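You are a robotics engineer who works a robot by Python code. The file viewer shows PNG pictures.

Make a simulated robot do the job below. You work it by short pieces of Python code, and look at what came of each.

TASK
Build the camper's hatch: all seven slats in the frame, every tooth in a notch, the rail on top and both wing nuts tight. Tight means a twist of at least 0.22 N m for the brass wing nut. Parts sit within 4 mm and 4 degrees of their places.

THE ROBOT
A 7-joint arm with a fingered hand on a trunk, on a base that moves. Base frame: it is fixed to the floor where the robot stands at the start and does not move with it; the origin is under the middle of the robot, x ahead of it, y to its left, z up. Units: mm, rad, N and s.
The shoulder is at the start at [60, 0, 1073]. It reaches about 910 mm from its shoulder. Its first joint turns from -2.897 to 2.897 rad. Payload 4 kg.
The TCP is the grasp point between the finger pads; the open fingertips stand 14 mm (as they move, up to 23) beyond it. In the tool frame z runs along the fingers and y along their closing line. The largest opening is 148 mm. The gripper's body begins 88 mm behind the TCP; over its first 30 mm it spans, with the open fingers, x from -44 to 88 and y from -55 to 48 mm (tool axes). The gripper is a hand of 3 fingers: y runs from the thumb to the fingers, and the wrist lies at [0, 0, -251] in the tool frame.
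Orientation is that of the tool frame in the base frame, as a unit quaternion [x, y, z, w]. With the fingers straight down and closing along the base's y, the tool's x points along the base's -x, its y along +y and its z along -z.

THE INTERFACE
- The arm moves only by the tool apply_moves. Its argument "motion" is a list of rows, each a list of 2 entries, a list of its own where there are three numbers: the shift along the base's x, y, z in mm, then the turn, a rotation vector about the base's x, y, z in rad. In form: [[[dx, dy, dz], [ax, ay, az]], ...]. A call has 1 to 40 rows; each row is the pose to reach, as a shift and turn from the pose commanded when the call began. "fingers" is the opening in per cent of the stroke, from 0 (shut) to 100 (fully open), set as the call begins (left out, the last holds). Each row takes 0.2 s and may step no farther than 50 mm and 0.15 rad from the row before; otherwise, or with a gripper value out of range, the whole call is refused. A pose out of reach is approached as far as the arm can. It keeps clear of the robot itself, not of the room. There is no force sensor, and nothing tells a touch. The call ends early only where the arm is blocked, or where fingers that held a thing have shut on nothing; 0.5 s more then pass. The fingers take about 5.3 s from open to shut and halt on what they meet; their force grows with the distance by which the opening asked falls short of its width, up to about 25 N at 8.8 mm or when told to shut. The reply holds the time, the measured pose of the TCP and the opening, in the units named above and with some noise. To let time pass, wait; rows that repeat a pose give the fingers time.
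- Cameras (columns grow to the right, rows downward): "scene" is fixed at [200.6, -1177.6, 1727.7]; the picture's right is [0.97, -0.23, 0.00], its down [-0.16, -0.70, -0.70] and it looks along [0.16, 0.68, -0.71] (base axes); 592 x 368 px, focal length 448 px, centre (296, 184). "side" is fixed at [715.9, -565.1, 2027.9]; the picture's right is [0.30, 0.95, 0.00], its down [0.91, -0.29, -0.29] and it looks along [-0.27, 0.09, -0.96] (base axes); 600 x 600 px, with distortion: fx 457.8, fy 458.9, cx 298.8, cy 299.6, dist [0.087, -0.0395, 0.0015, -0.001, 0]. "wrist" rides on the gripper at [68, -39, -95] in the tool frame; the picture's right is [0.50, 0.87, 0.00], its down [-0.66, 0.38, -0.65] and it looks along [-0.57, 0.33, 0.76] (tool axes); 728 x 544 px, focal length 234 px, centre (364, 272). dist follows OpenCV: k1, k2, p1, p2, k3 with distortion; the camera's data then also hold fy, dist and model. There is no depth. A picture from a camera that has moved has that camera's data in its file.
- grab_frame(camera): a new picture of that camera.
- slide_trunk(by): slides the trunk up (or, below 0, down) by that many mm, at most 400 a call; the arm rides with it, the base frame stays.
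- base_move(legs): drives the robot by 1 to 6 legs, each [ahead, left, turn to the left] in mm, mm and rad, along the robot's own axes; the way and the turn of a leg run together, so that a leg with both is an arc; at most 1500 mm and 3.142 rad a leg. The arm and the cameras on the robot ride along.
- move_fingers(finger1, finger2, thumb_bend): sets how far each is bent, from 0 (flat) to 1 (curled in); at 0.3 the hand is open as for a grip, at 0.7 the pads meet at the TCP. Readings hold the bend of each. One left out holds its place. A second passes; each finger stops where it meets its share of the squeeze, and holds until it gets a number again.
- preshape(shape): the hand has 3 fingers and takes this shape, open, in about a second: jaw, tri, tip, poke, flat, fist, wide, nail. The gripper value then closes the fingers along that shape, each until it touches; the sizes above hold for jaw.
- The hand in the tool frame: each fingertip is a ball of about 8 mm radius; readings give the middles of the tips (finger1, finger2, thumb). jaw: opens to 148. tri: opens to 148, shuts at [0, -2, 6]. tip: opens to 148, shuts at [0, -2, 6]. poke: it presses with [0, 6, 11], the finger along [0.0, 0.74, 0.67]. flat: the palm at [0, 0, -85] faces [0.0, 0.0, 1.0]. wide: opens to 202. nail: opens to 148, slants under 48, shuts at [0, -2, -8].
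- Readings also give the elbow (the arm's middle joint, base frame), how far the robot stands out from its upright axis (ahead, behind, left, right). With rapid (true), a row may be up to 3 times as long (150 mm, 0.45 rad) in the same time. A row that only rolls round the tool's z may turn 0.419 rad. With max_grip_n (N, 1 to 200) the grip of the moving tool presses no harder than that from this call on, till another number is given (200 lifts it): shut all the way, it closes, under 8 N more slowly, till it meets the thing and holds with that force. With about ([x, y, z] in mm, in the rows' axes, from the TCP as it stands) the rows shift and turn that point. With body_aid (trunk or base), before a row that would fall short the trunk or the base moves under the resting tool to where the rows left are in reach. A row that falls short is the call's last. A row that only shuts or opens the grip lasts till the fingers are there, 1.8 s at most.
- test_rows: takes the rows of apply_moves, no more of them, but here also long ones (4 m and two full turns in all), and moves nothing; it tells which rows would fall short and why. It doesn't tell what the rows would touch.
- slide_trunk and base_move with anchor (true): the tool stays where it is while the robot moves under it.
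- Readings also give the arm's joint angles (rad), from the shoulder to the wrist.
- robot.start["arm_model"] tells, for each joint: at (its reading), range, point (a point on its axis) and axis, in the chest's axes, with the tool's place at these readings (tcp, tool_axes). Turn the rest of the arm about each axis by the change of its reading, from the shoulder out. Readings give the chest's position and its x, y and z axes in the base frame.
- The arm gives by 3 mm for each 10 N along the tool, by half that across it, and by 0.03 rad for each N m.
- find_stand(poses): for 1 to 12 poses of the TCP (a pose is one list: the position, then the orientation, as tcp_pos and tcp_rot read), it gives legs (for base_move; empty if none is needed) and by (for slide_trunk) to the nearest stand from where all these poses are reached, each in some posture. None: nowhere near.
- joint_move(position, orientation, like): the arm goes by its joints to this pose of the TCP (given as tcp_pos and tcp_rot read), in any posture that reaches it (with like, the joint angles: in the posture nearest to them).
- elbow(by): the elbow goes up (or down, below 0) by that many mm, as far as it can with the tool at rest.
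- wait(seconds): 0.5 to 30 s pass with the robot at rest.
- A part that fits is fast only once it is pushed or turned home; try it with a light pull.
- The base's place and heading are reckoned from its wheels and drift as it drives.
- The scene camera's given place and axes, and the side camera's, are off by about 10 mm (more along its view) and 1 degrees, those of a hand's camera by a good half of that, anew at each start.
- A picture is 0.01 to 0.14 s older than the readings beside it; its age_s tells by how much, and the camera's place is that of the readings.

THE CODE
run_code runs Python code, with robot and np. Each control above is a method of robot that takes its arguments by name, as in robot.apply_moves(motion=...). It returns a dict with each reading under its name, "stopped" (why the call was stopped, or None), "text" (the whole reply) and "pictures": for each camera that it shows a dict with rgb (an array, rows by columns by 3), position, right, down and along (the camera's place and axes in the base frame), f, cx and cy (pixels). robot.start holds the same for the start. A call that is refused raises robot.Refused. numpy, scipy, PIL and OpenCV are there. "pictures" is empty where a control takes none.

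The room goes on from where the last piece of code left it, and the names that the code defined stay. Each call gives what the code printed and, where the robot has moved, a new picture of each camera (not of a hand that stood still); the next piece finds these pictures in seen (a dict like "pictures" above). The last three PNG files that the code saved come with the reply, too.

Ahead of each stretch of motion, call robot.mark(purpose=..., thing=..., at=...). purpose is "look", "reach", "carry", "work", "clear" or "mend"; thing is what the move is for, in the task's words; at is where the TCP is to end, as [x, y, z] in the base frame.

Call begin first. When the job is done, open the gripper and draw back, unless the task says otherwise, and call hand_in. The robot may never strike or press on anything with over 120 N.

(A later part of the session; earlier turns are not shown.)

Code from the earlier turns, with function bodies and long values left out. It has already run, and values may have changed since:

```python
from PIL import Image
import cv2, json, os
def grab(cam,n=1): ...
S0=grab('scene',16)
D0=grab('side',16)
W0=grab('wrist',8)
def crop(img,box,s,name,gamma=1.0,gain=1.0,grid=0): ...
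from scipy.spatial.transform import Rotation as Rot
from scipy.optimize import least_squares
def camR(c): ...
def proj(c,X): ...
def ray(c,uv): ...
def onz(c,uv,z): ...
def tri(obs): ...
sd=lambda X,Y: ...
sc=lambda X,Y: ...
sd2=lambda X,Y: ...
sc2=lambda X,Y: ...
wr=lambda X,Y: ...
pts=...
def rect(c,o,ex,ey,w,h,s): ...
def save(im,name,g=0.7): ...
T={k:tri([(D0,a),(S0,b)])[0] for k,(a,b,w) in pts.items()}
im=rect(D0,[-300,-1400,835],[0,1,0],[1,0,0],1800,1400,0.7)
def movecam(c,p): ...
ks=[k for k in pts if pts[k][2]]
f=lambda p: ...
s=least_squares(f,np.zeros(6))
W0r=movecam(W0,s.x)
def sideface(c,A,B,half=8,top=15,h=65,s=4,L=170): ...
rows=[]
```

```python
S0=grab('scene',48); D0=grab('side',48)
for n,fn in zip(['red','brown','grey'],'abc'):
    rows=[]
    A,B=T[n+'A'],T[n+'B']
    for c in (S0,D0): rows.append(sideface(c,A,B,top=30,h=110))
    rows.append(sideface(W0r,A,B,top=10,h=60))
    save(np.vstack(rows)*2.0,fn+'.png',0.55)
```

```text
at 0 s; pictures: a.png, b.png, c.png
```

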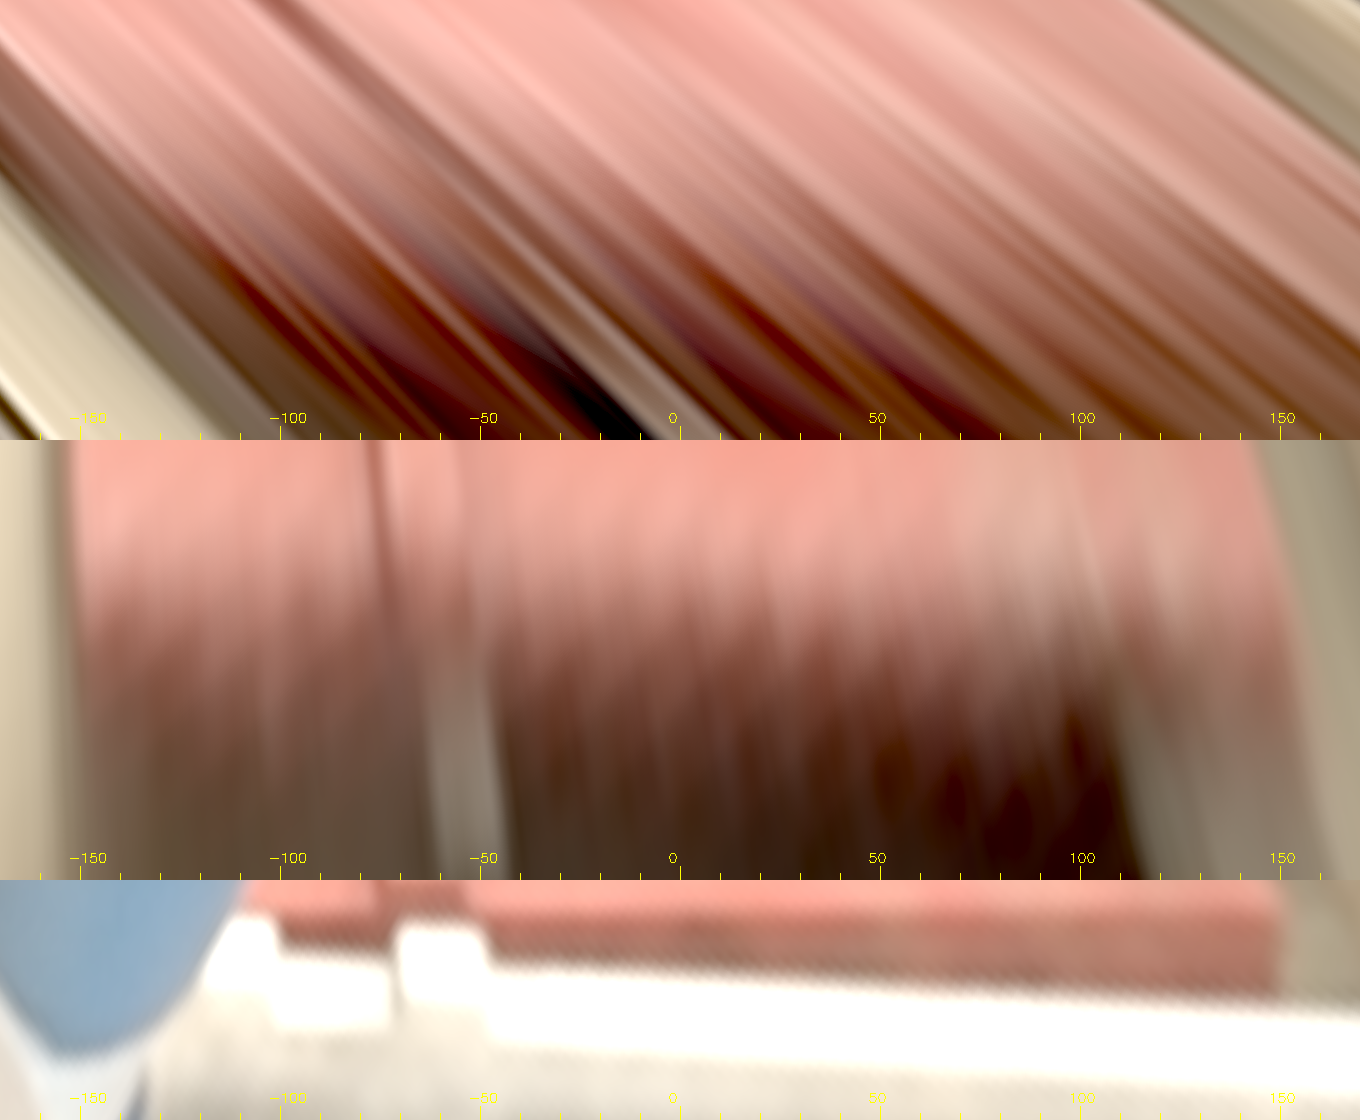

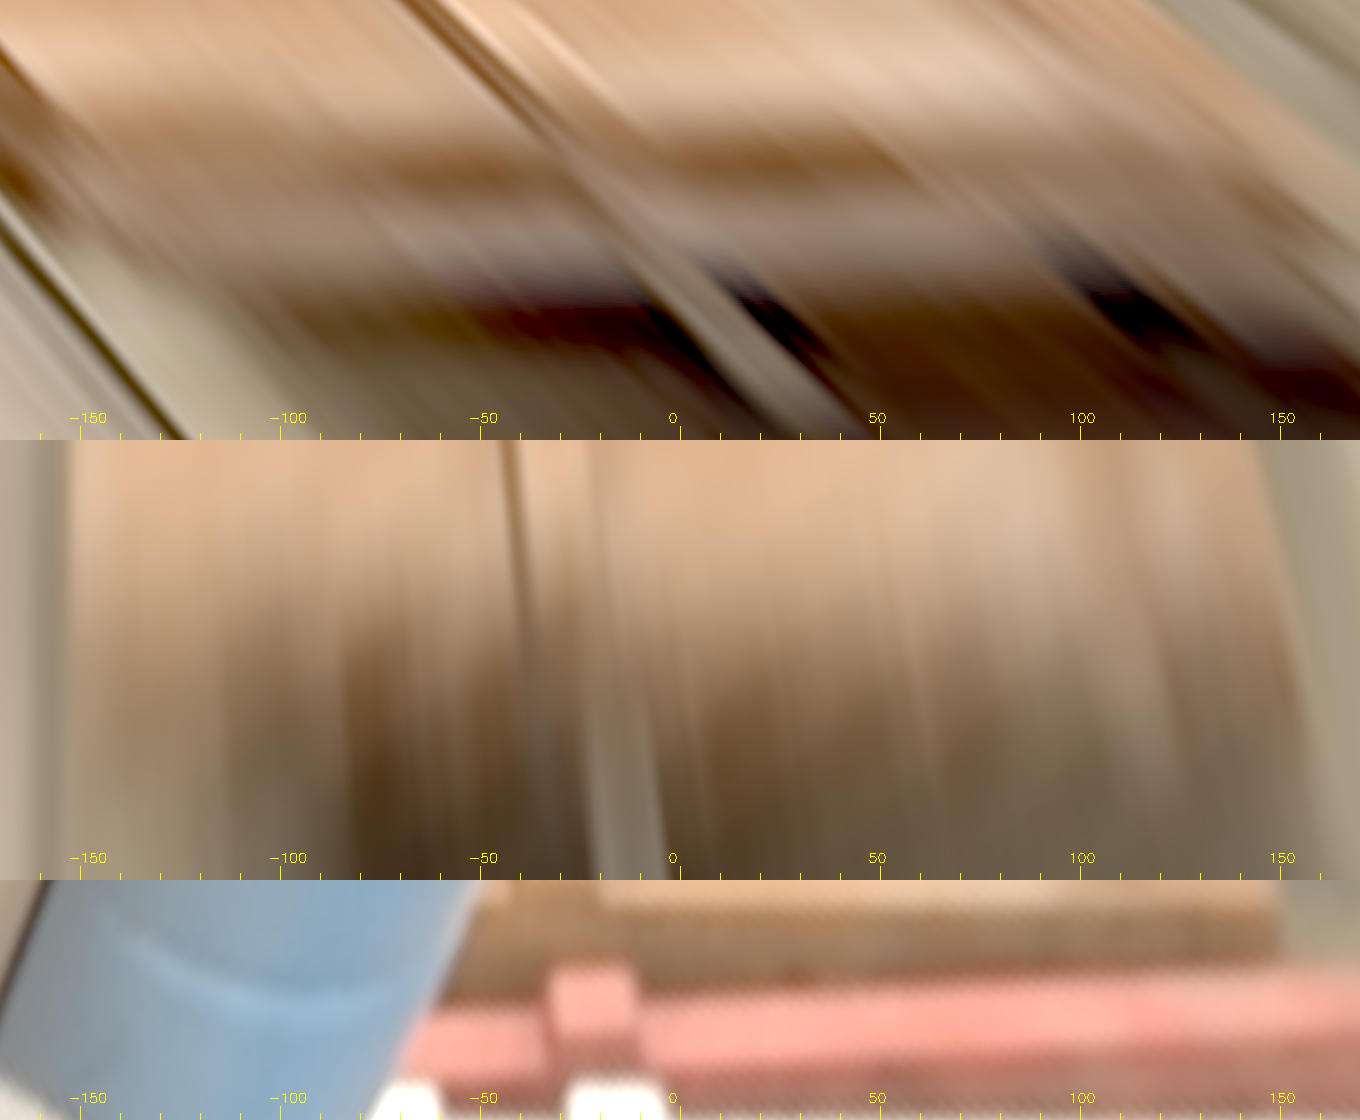

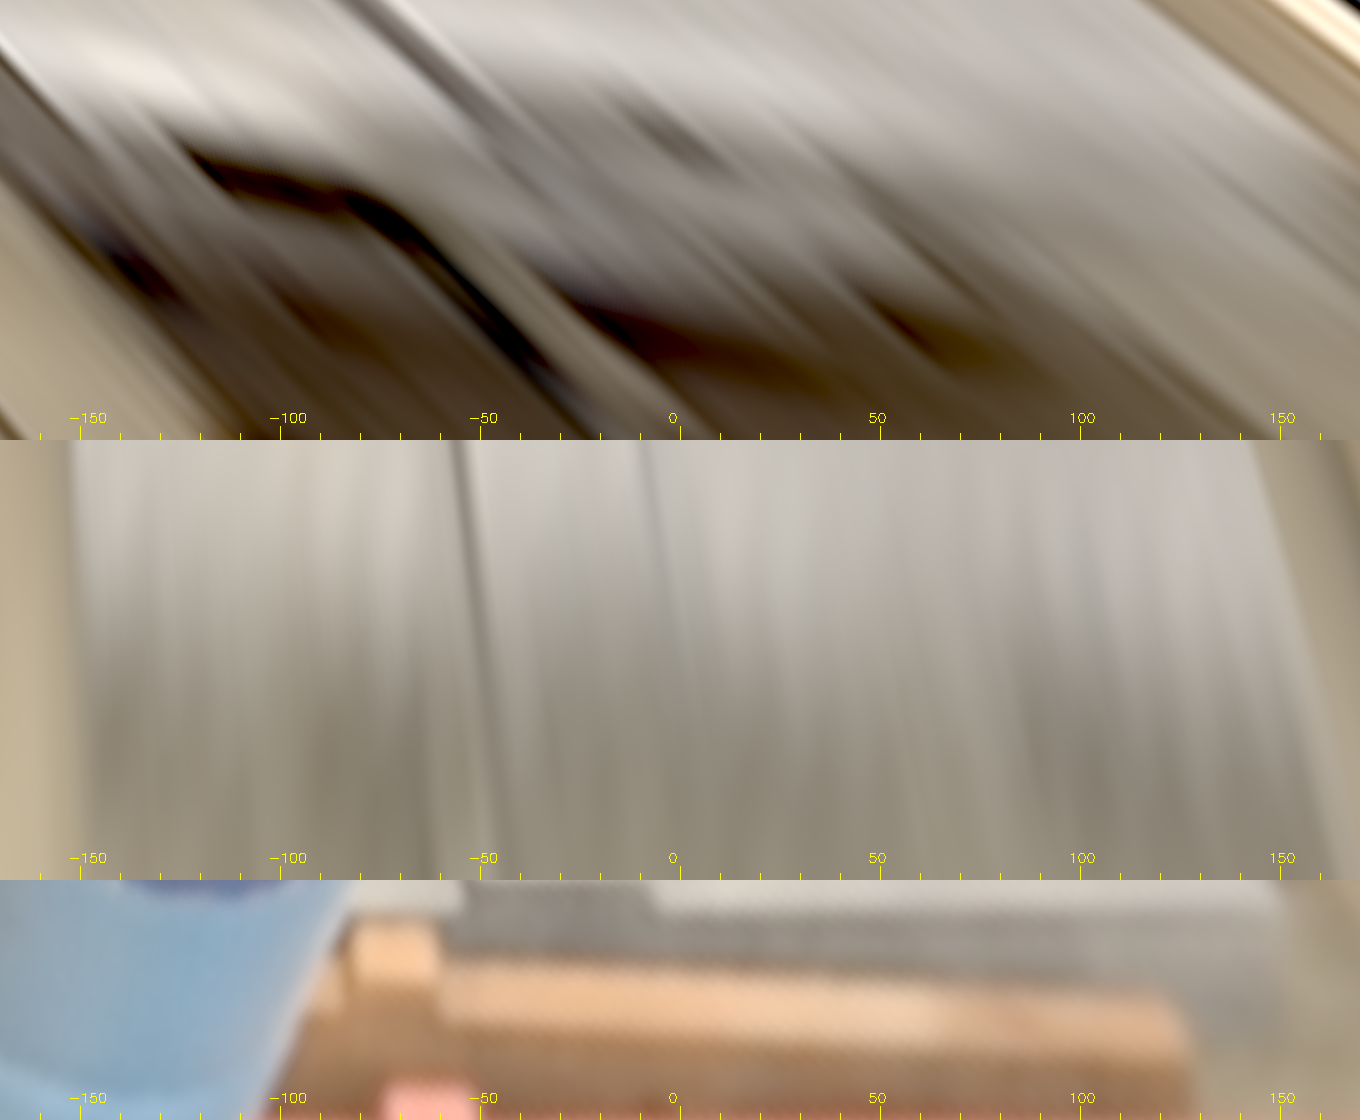

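```python
crop(W0['rgb'],(170,0,728,340),2.5,'a.png',0.6,grid=50)
crop(S0['rgb'],(0,0,300,340),4,'b.png',0.6,grid=20)
crop(D0['rgb'],(300,0,520,280),4.5,'c.png',0.6,grid=20)
def Rdown(yaw):
    # tool z down; tool x along the direction yaw
    x=np.array([np.cos(yaw),np.sin(yaw),0]); z=np.array([0,0,-1.]); return np.stack([x,np.cross(z,x),z],1)
def pose(p,R): return [float(v) for v in list(p)+list(Rot.from_matrix(R).as_quat())]
for nm,p,y in [('brown',[664,-383,875],69),('green',[774,-415,870],67),('nut',[836,-365,865],67),('blue',[785,-124,870],-20),('frame',[277,-700,1180],62)]:
    r=robot.find_stand(poses=[pose(p,Rdown(np.radians(y)))]); print(nm,r['text'])
r=robot.find_stand(poses=[pose([774,-415,870],Rdown(1.17)),pose([785,-124,870],Rdown(-.35)),pose([277,-700,1200],Rdown(1.1)),pose([277,-700,900],Rdown(1.1))]); print(r['text'])
```

```text
brown legs: [[75.0, -225.0, 0.0], [0.0, 0.0, -0.262]]
by: 0.0
green legs: None
by: None
nut legs: [[750.0, 225.0, 0.0]]
by: 0.0
blue legs: [[600.0, 375.0, 0.0]]
by: 0.0
frame legs: [[0.0, -375.0, 0.0]]
by: 0.0
legs: None
by: None
at 0 s; pictures: scene, wrist, side, a.png, b.png, c.png
```

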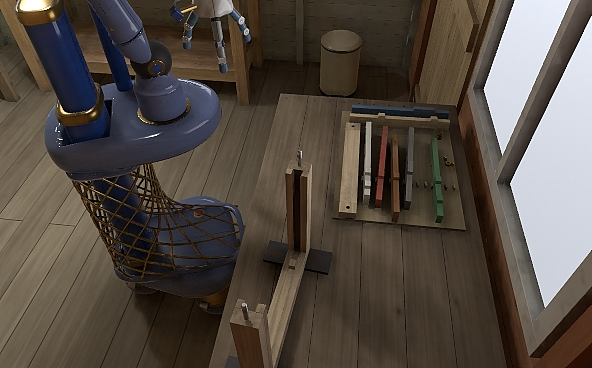

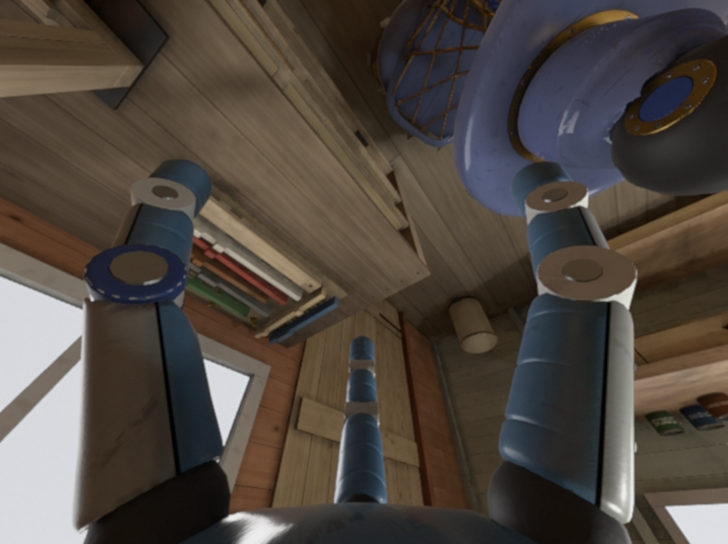

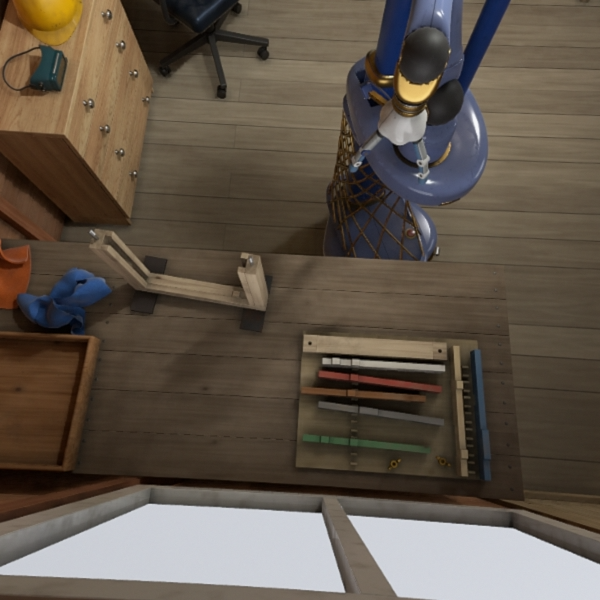

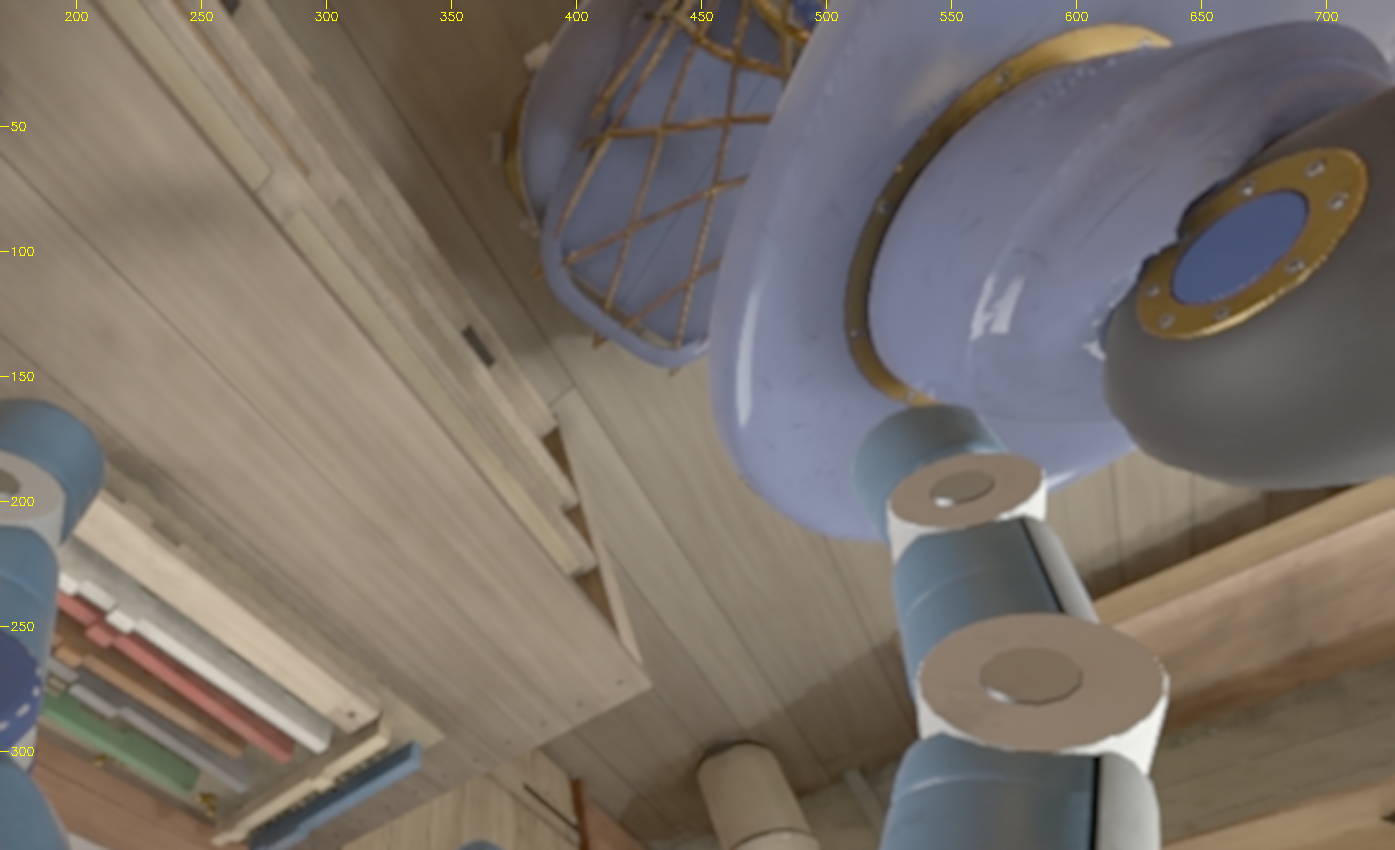

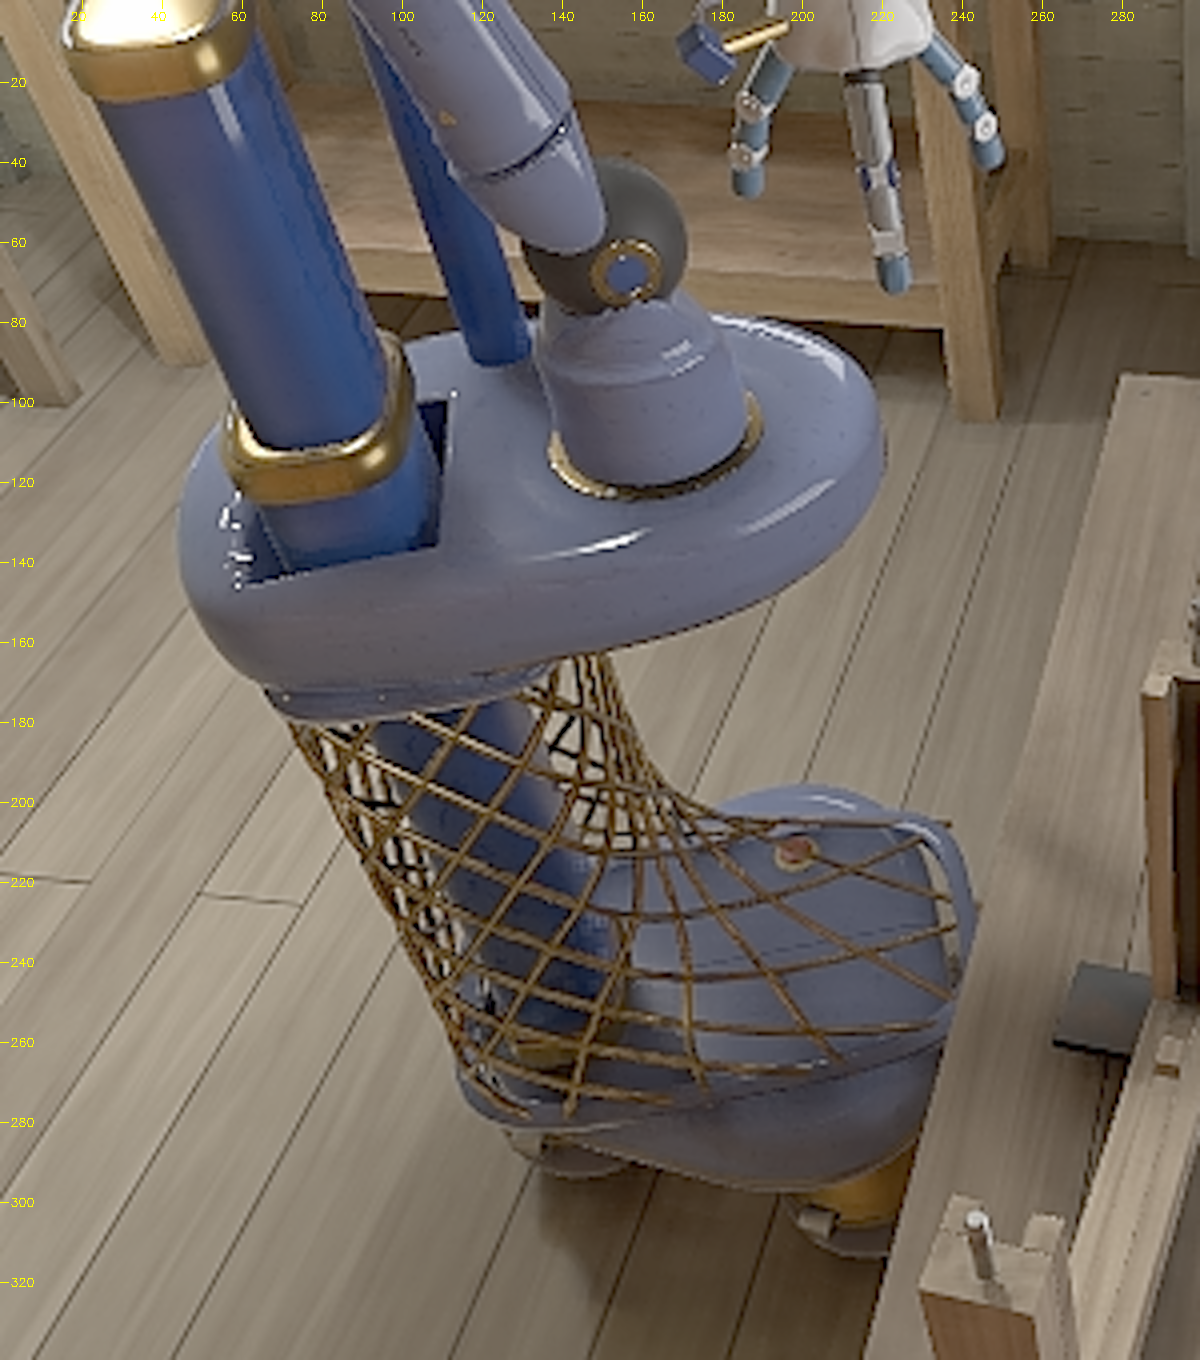

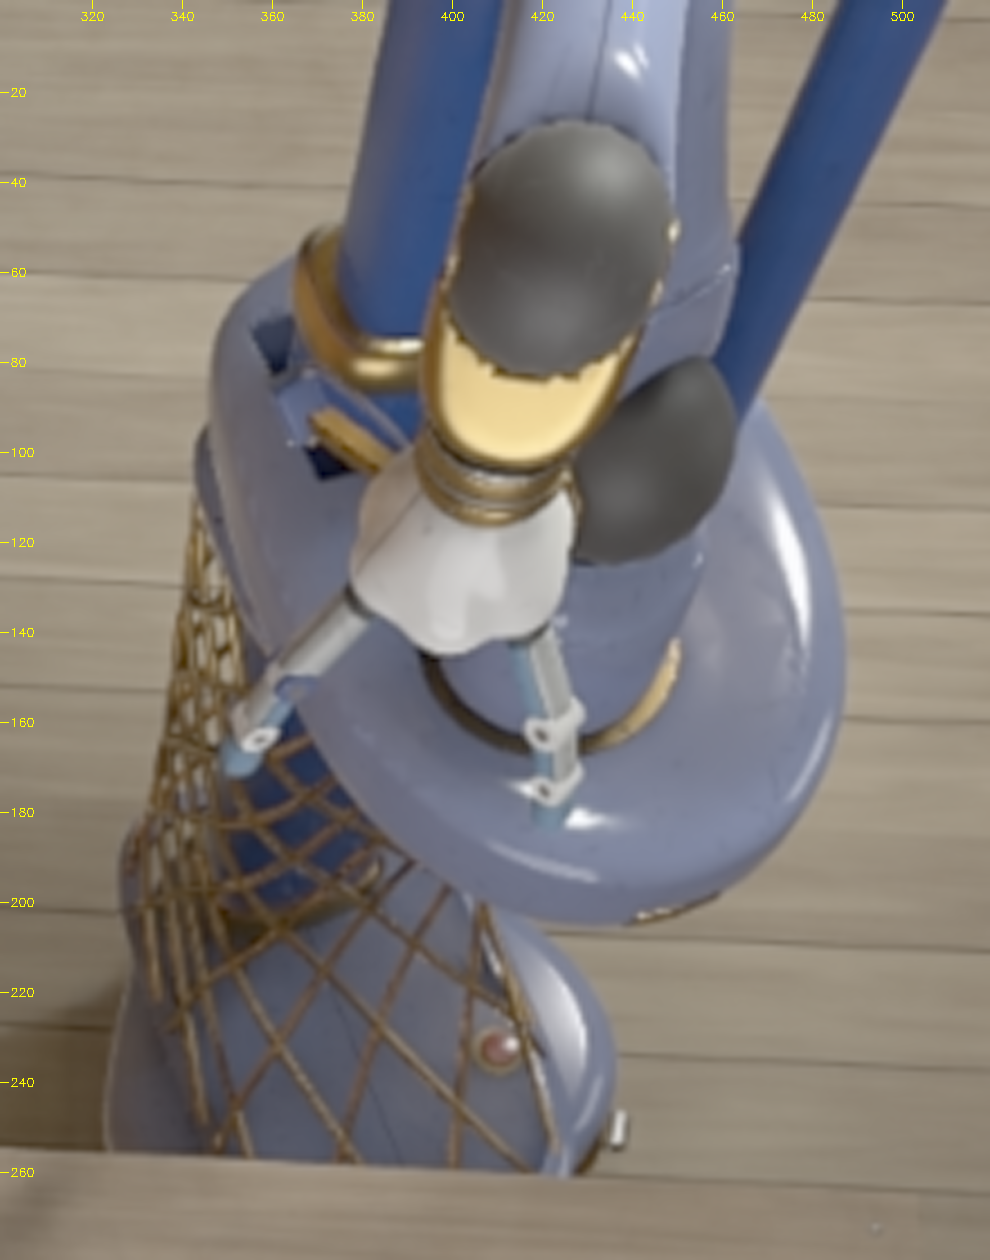

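```python
tv=np.array([0.355,0.935,0]); tv/=np.linalg.norm(tv); nv=np.cross(tv,[0,0,1.])
nt=lambda p:np.array([p@nv,p@tv,p[2]])
w=lambda X,Y:(170+X/2.5,Y/2.5)
for cam in (W0,W0r):
  print('corner',nt(onz(cam,w(650,686),835)),'edge',nt(onz(cam,w(100,5),835)),'legfoot',nt(onz(cam,w(577,390),0)),nt(onz(cam,w(555,402),0)))
  for z in (150,250,350):
    print(z,'base front',[onz(cam,w(*q),z) for q in [(540,260),(600,340),(675,368),(522,150)]])
  print('plate',[onz(cam,w(*q),860) for q in [(712,400),(760,500),(850,540)]])
s=lambda X,Y:(X/4,Y/4)
for z in (150,250,350): print(z,[onz(S0,s(*q),z) for q in [(975,920),(950,830),(810,785),(800,1190)]])
d=lambda X,Y:(300+X/4.5,Y/4.5)
print('button',tri([(S0,s(795,850)),(D0,d(498,1048))]))
print('plate',onz(S0,s(885,450),860),onz(D0,d(600,925),860))
print('wheel',onz(S0,s(840,1255),10),onz(D0,d(620,1130),50))
AM=robot.start['arm_model']; q0=np.array(AM['at']); PT=np.array(AM['point']); AX=np.array(AM['axis']); AX/=np.linalg.norm(AX,axis=1)[:,None]; RNG=np.array(AM['range'])
def fk(q):
    R=np.eye(3);t=np.zeros(3);J=[];Pp=[]
    for i in range(7):
        Pp.append(R@PT[i]+t);J.append(R@AX[i])
        Ri=Rot.from_rotvec(AX[i]*(q[i]-q0[i])).as_matrix()
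        t=t+R@(PT[i]-Ri@PT[i]);R=R@Ri
    return R@np.array(AM['tcp'])+t,R@np.array(AM['tool_axes']).T,np.array(Pp),np.array(J)
for q4 in (0.035,0.2,0.3,0.4,0.5,0.7,0.9):
    p,R,Pp,J=fk(np.array([0,0,0,q4,0,0,0.])); print(q4,np.linalg.norm(Pp[5]-Pp[1]),Pp[3],Pp[5],p)
print(fk(np.zeros(7))[1])
```

```text
corner [374.56 247.25 835.  ] edge [ 364.77 -358.37  835.  ] legfoot [315.99 199.78   0.  ] [364.16 190.22   0.  ]
150 base front [array([ 216.56, -128.26,  150.  ]), array([258.92,  23.72, 150.  ]), array([227.49, 165.78, 150.  ]), array([ 120.61, -223.07,  150.  ])]
250 base front [array([ 212.64, -139.44,  250.  ]), array([251.31,  -0.7 , 250.  ]), array([222.62, 128.97, 250.  ]), array([ 125.05, -225.99,  250.  ])]
350 base front [array([ 208.72, -150.63,  350.  ]), array([243.7 , -25.13, 350.  ]), array([217.75,  92.17, 350.  ]), array([ 129.5 , -228.91,  350.  ])]
plate [array([195.38, -59.25, 860.  ]), array([230.66,  25.79, 860.  ]), array([218.21, 115.92, 860.  ])]
corner [381.68 256.9  835.  ] edge [ 375.04 -351.22  835.  ] legfoot [343.9  210.15   0.  ] [392.29 201.23   0.  ]
150 base front [array([ 243.6 , -129.06,  150.  ]), array([284.97,  23.04, 150.  ]), array([252.58, 164.16, 150.  ]), array([ 148.43, -224.4 ,  150.  ])]
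250 base front [array([ 237.25, -139.72,  250.  ]), array([275.01,  -0.9 , 250.  ]), array([245.45, 127.9 , 250.  ]), array([ 150.39, -226.74,  250.  ])]
350 base front [array([ 230.9 , -150.39,  350.  ]), array([265.05, -24.85, 350.  ]), array([238.32,  91.64, 350.  ]), array([ 152.35, -229.08,  350.  ])]
plate [array([204.15, -57.29, 860.  ]), array([238.75,  27.71, 860.  ]), array([225.7 , 116.62, 860.  ])]
150 [array([256.52,  97.36, 150.  ]), array([247.66, 237.05, 150.  ]), array([ 93.87, 346.53, 150.  ]), array([  38.46, -199.84,  150.  ])]
250 [array([252.98,  16.55, 250.  ]), array([244.68, 147.38, 250.  ]), array([100.63, 249.93, 250.  ]), array([  48.74, -261.82,  250.  ])]
350 [array([249.43, -64.26, 350.  ]), array([241.7 ,  57.72, 350.  ]), array([107.4 , 153.32, 350.  ]), array([  59.01, -323.79,  350.  ])]
button (array([ 81.83, 119.78, 288.77]), [np.float64(2.329329480643211), np.float64(2.329329480643049)])
plate [231.38  16.08 860.  ] [233.03 -15.77 860.  ]
wheel [  58.69 -199.3    10.  ] [120.79 296.96  50.  ]
0.035 661.1745448349694 [ 96.49  -0.07 336.77] [ 71.27  -0.07 661.28] [ 80.06  -0.11 911.82]
0.2 663.9943649448544 [ 96.49  -0.07 336.77] [124.92  -0.07 661.01] [174.74  -0.12 906.71]
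0.3 663.5059100348586 [ 96.49  -0.07 336.77] [157.15  -0.08 656.56] [231.24  -0.13 896.05]
0.4 661.3596785488332 [ 96.49  -0.07 336.77] [188.77  -0.08 648.9 ] [286.41  -0.13 879.81]
0.5 657.5610412352218 [ 96.49  -0.07 336.77] [219.47  -0.08 638.13] [339.67  -0.13 858.14]
0.7 645.0486846678849 [ 96.49  -0.07 336.77] [276.89  -0.09 607.69] [438.4   -0.14 799.43]
0.9 626.0940177025764 [ 96.49  -0.07 336.77] [327.12  -0.09 566.45] [523.51  -0.15 722.28]
[[ 0. -1.  0.]
 [ 1.  0. -0.]
 [ 0.  0.  1.]]
at 0 s; pictures: none, as the robot has not moved
```

```python
W0=grab('wrist',24); W0r=movecam(W0,least_squares(lambda p:np.r_[(proj(movecam(W0,p),[T[k] for k in ks])-np.array([pts[k][2] for k in ks])).ravel(),p[:3]/6,p[3:]/0.01],np.zeros(6)).x)
def onplane(c,uv,nrm,dd):
    d=ray(c,uv); return c['position']+d*(dd-c['position']@nrm)/(d@nrm)
for q in [(595,570),(578,505),(555,425),(577,390),(555,402),(640,660),(620,640),(480,345)]:
    print(q,nt(onplane(W0r,w(*q),nv,385)),nt(onplane(W0r,w(*q),tv,200)))
crop(W0['rgb'],(300,80,460,300),6,'a.png',0.6,grid=20)
im=rect(W0r,385*nv-500*tv+[0,0,900],tv,[0,0,-1],850,950,1.2); save(im,'b.png',0.55)
for n_ in (740,780,820,860):
  for t_ in (-150,-400):
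    p=n_*nv+t_*tv+[0,0,870]; r=robot.find_stand(poses=[pose(p,Rdown(1.2))]); 
    L=r['legs']; print(n_,t_,L,r['by'], None if not L else nt(np.array([L[0][0],L[0][1],0])))
```

```text
(595, 570) [385.   193.53 679.88] [387.34 200.   669.02]
(578, 505) [385.   190.46 506.1 ] [388.48 200.   485.44]
(555, 425) [385.   174.51 205.83] [394.72 200.   126.3 ]
(577, 390) [ 385.    438.81 -764.43] [333.05 200.    37.2 ]
(555, 402) [385.   204.93  -9.82] [383.27 200.     7.13]
(640, 660) [385.   265.25 783.07] [365.23 200.   859.52]
(620, 640) [385.   216.25 795.38] [379.46 200.   816.28]
(480, 345) [385.   -35.37 377.2 ] [  608.41   200.   -1164.34]
740 -150 [[75.0, -225.0, 0.0], [0.0, 0.0, -0.262]] 0.0 [ 149.98 -183.73    0.  ]
740 -400 [[0.0, -375.0, 0.0]] 0.0 [ 133.11 -350.58    0.  ]
780 -150 [[75.0, -225.0, 0.0], [0.0, 0.0, -0.262]] 0.0 [ 149.98 -183.73    0.  ]
780 -400 [[0.0, -375.0, 0.0]] 0.0 [ 133.11 -350.58    0.  ]
820 -150 [[75.0, -225.0, 0.0], [0.0, 0.0, -0.262]] 0.0 [ 149.98 -183.73    0.  ]
820 -400 [[0.0, -375.0, 0.0], [0.0, 0.0, -0.524]] 0.0 [ 133.11 -350.58    0.  ]
860 -150 None None None
860 -400 None None None
at 0 s; pictures: scene, wrist, side, a.png, b.png
```

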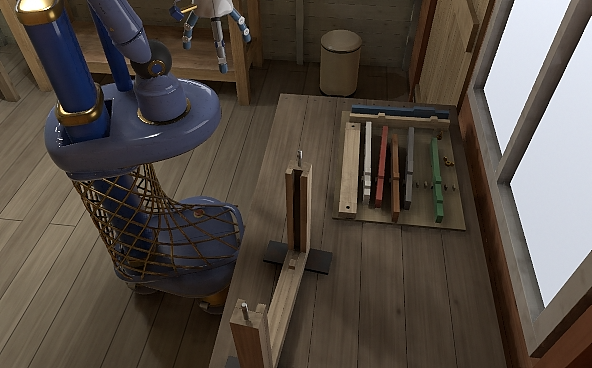

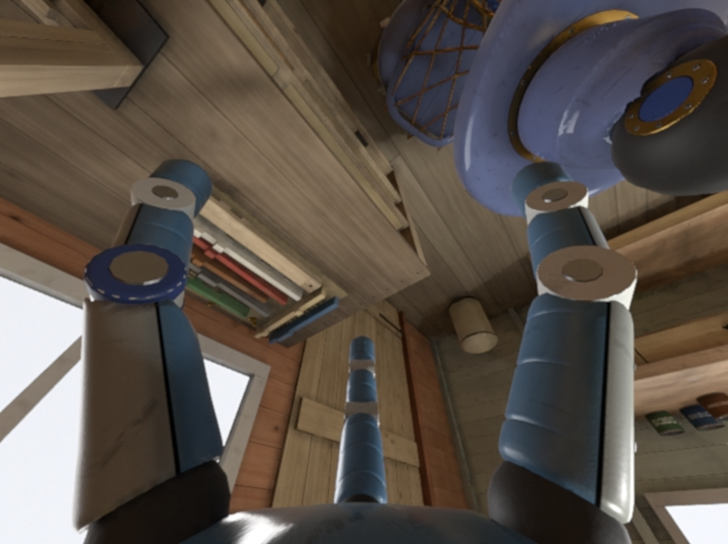

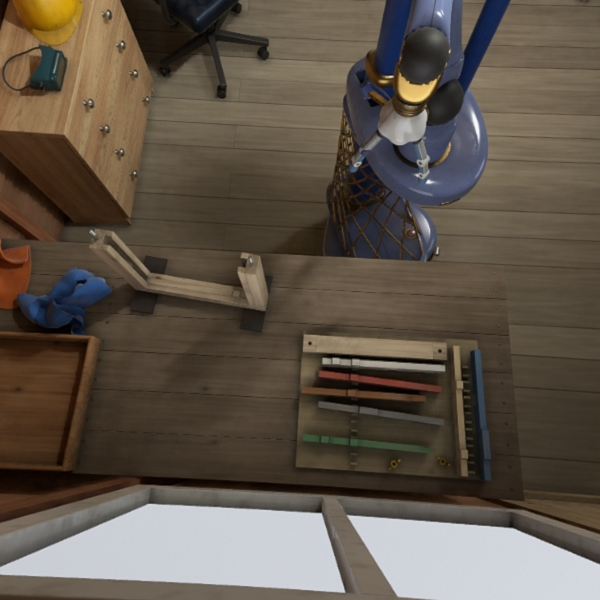

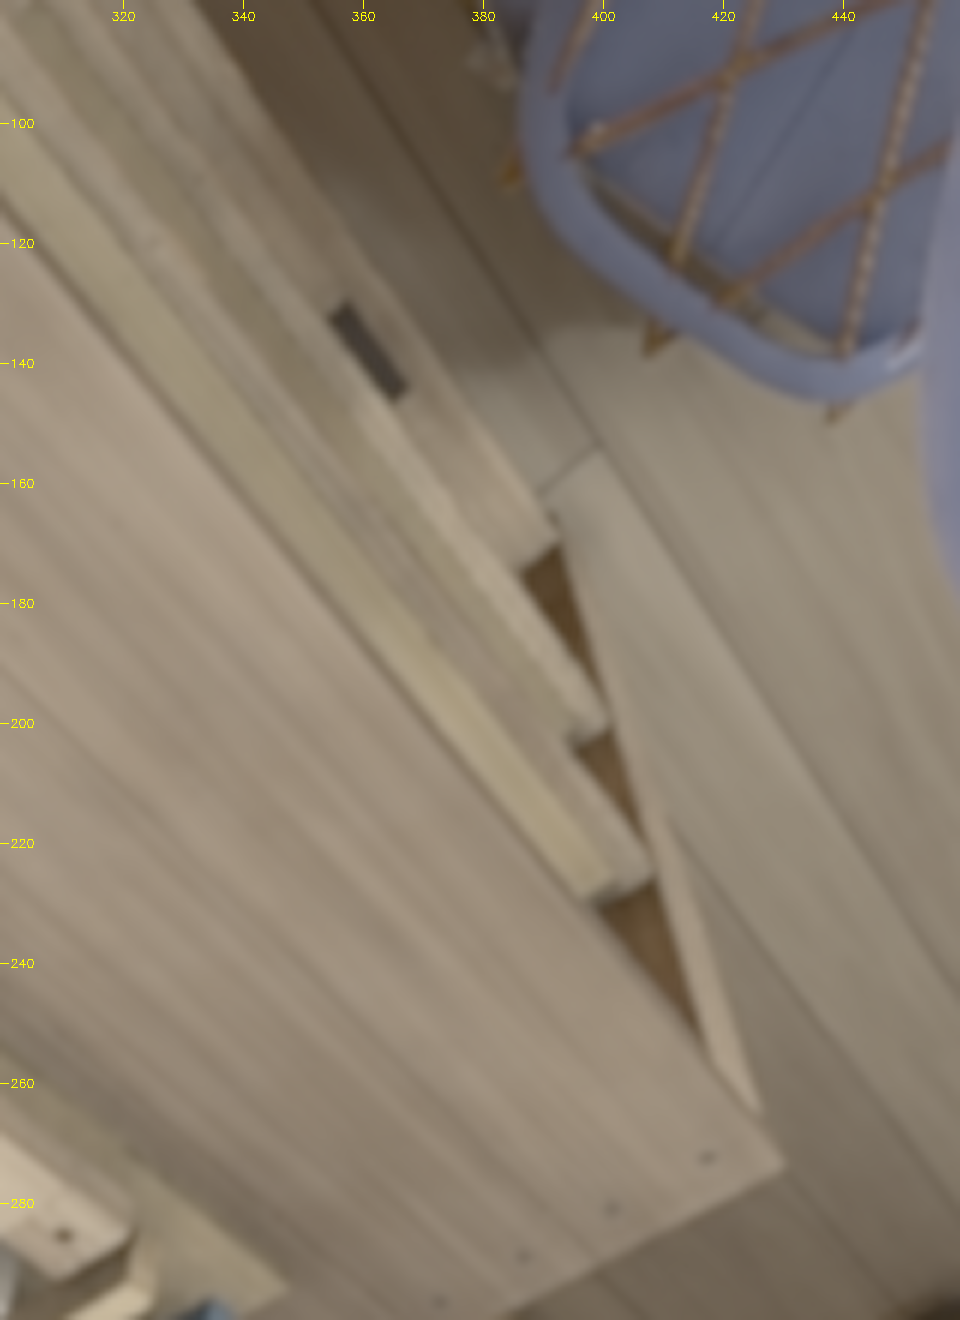

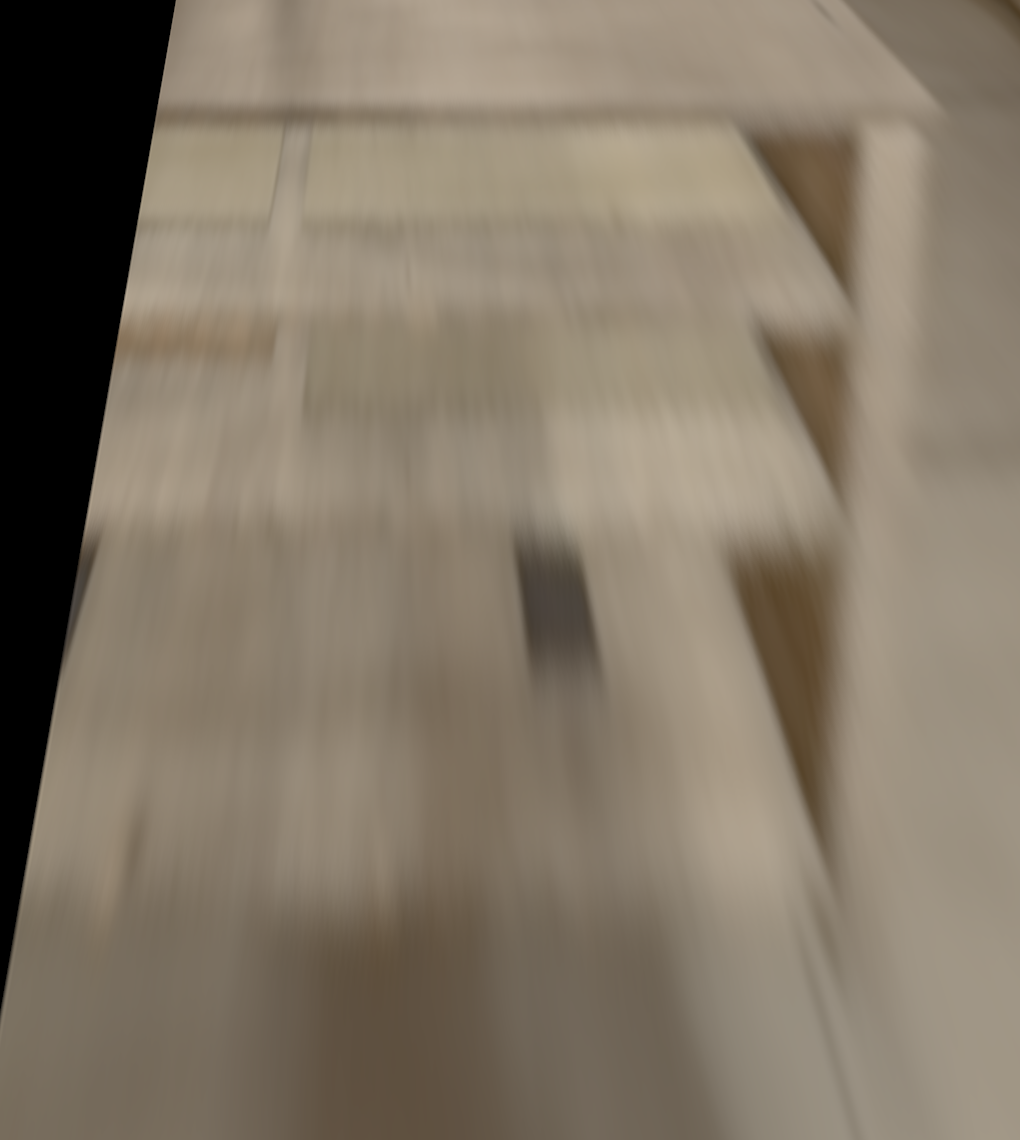

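```python
st=robot.start
def TR(r): return np.array(r['tcp_pos'],float),Rot.from_quat(r['tcp_rot']).as_matrix()
p0,R0=TR(st); tips=p0+np.array(st['fingertips'])@R0.T; wristp=p0+R0@[0,0,-251]
print(proj(S0,tips)*4); print((proj(D0,np.vstack([tips,wristp]))-[300,0])*4.5); print(proj(W0,tips))
print(R0.T@(W0['position']-p0),camR(W0)@R0)
ps=[robot.grab_frame(camera='wrist')['pictures']['wrist'] for i in range(6)]
print([ (q['position'],q['along']*1000) for q in ps])
def mark(im,box,s,uv,col=(255,0,0),r=3):
    for u in np.atleast_2d(uv): cv2.circle(im,(int((u[0]-box[0])*s),int((u[1]-box[1])*s)),r,col,1)
b=(160,0,270,90); im=crop(S0['rgb'],b,10,None,0.7,grid=10); mark(im,b,10,proj(S0,tips)); Image.fromarray(im).save('a.png')
b=(335,15,470,195); im=crop(D0['rgb'],b,6,None,0.7,grid=10); mark(im,b,6,proj(D0,np.vstack([tips,wristp]))); Image.fromarray(im).save('b.png')
b=(60,130,660,544); im=crop(W0['rgb'],b,2,None,0.7,grid=50); mark(im,b,2,proj(W0,tips)); Image.fromarray(im).save('c.png')
```

```text
[[746.78 195.52]
 [985.26 169.52]
 [890.56 290.27]]
[[428.84 553.52]
 [538.74 810.76]
 [230.97 751.93]
 [546.29 251.19]]
[[525.59 180.78]
 [362.59 340.37]
 [197.88 180.83]]
[ 67.12 -38.23 -96.7 ] [[ 0.5   0.87 -0.  ]
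 [-0.66  0.38 -0.65]
 [-0.57  0.33  0.76]]
[(array([ 171.6, -256.6, 1297.7]), array([ 565.9,  326.9, -756.9])), (array([ 171.6, -256.6, 1297.7]), array([ 565.9,  326.9, -756.9])), (array([ 171.6, -256.6, 1297.7]), array([ 565.9,  326.9, -756.9])), (array([ 171.6, -256.6, 1297.7]), array([ 565.9,  326.9, -756.9])), (array([ 171.6, -256.6, 1297.7]), array([ 565.9,  326.9, -756.9])), (array([ 171.6, -256.6, 1297.7]), array([ 565.9,  326.9, -756.9]))]
at 0 s; pictures: a.png, b.png, c.png
```

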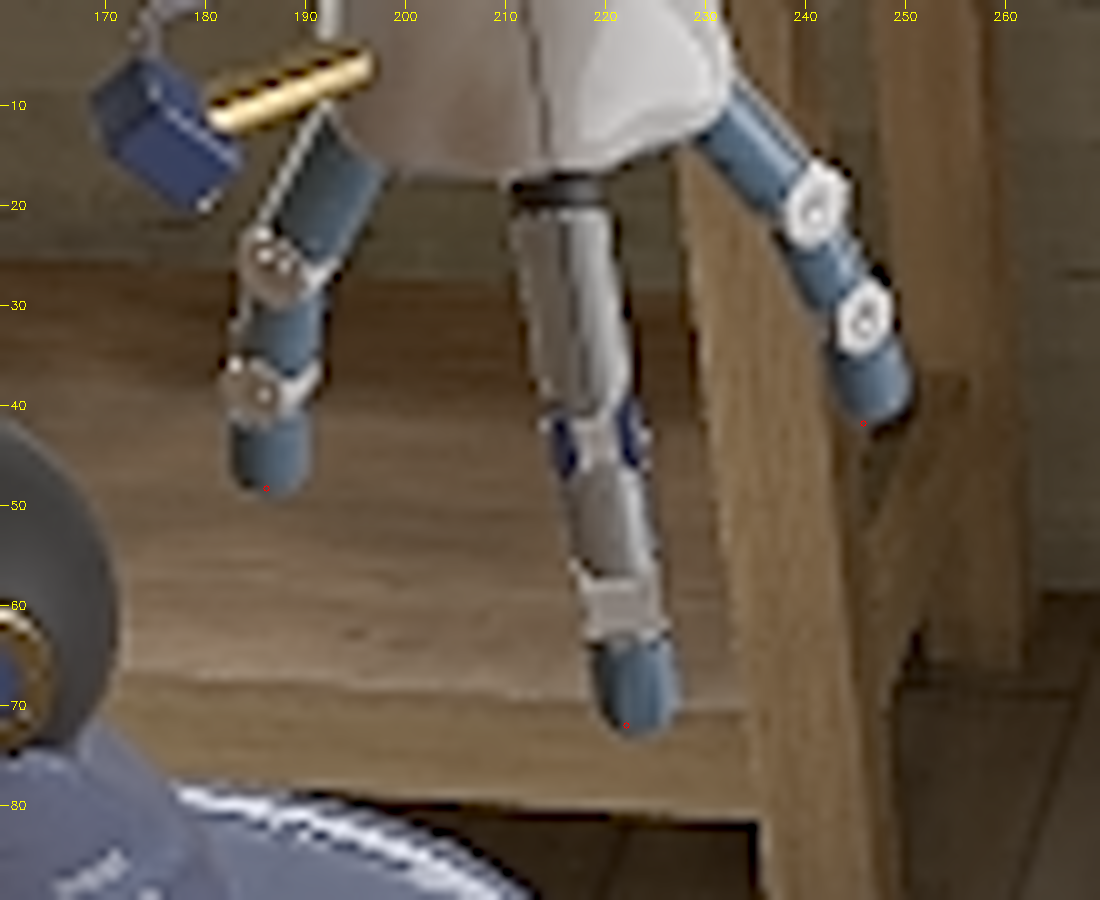

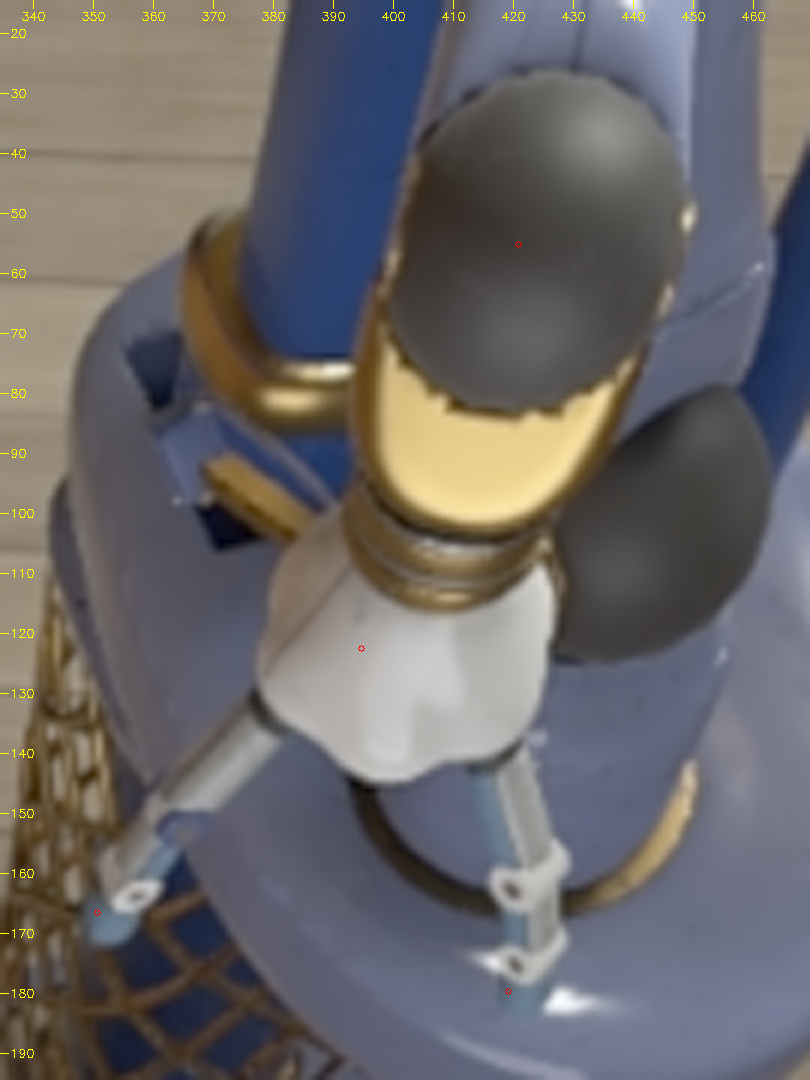

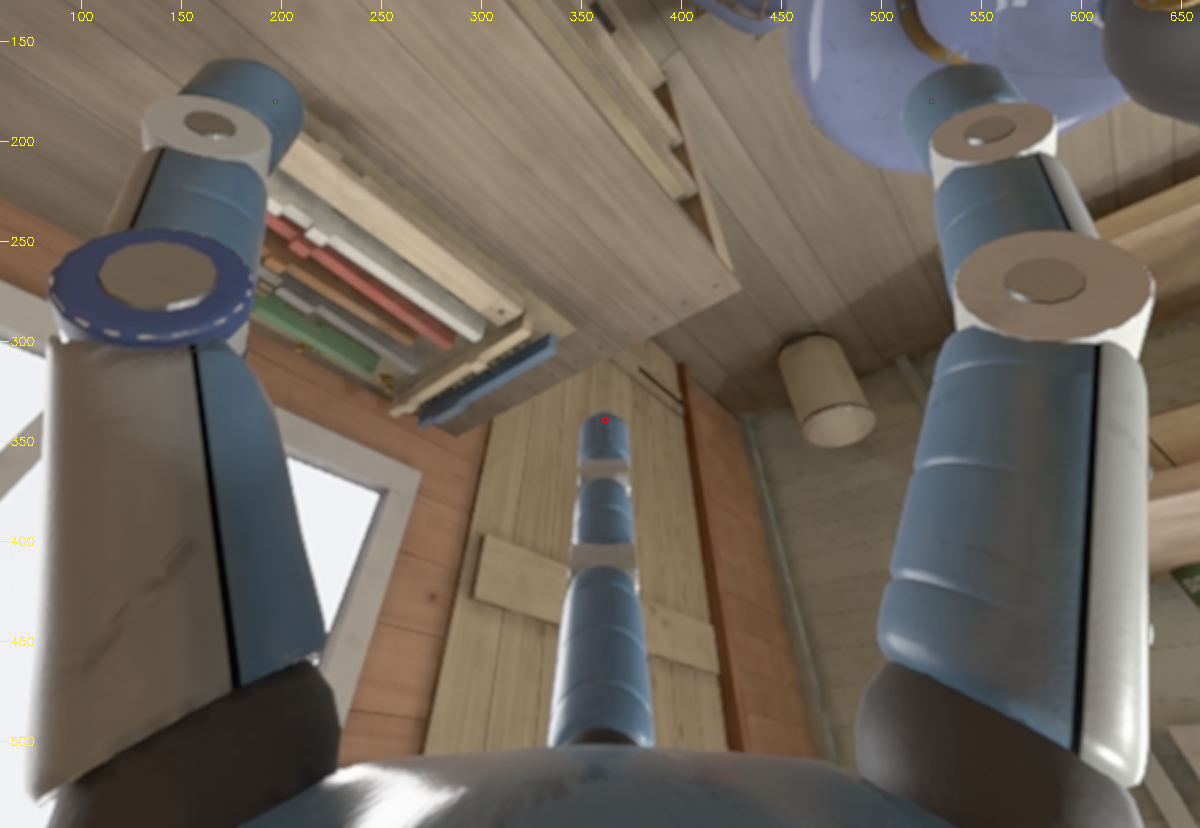

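```python
def rd(r): return {k:v for k,v in r.items() if k not in('pictures','text','arm_model')}
LOG=[dict(r=rd(st),W=W0,S=S0,D=D0,base=0)]
def leg_to(cur,tgt):
    th=tgt[2]-cur[2]; d=Rot.from_rotvec([0,0,-cur[2]]).apply([tgt[0]-cur[0],tgt[1]-cur[1],0])[:2]
    M=np.eye(2) if abs(th)<1e-4 else np.array([[np.sin(th),np.cos(th)-1],[1-np.cos(th),np.sin(th)]])/th
    a=np.linalg.solve(M,d); return [float(a[0]),float(a[1]),float(th)]
hd=np.arctan2(nv[1],nv[0]); g=78*nv-150*tv
L=leg_to(st['robot x, y, heading'],[g[0],g[1],hd]); print(L)
e=g+239*nv-218*tv+[0,0,1271]
robot.mark(purpose='reach',thing='first slat',at=[float(v) for v in e])
r=robot.base_move(legs=[L]); print(r['text'])
def snap(r,n=6,base=1):
    global cur
    cur=rd(r); E=dict(r=cur,W=grab('wrist',n),S=grab('scene',n),D=grab('side',n),base=base); LOG.append(E); return E
E=snap(r)
r=robot.slide_trunk(by=70); print(r['text']); E=snap(r)
```

```text
[50.525962109663006, -164.12190673083387, -0.36886660991613834]
time: 1.9
tcp_pos: [160.5, -463.0, 1200.6]
tcp_rot: [0.186, 0.983, 0.0, -0.001]
opening: 147.8
shape: jaw
bend: [0.3, 0.3, 0.3]
fingertips: [[70.8, 40.6, 5.8], [-71.0, 40.6, 6.2], [-0.2, -82.1, 5.6]]
joint angles: [-0.272, -0.394, -0.798, 1.778, -0.279, 1.644, -2.077]
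elbow: [-34.4, -208.2, 1396.3]
trunk travel left (down, up): [-508.0, 82.0]
robot x, y, heading: [15.9, -172.8, -0.37]
stands out: [323.0, 327.0, 343.0, 308.0]
chest position: [16.1, -172.4, 1073.5]
chest axes: [[0.9309, -0.3653, 0.0001], [0.3653, 0.9309, -0.0001], [0.0, 0.0002, 1.0]]
time: 3.4
tcp_pos: [160.3, -462.4, 1269.4]
tcp_rot: [0.186, 0.983, 0.0, -0.001]
opening: 147.8
shape: jaw
bend: [0.3, 0.3, 0.3]
fingertips: [[70.8, 40.6, 5.8], [-71.0, 40.6, 6.2], [-0.2, -82.1, 5.6]]
joint angles: [-0.272, -0.396, -0.798, 1.78, -0.281, 1.642, -2.077]
elbow: [-35.7, -210.8, 1463.5]
trunk travel left (down, up): [-578.0, 12.0]
robot x, y, heading: [15.9, -172.4, -0.37]
stands out: [322.0, 327.0, 343.0, 309.0]
chest position: [16.4, -172.7, 1142.1]
chest axes: [[0.931, -0.365, 0.0], [0.365, 0.931, 0.0], [0.0, 0.0, 1.0]]
at 3 s; pictures: scene, wrist, side
```

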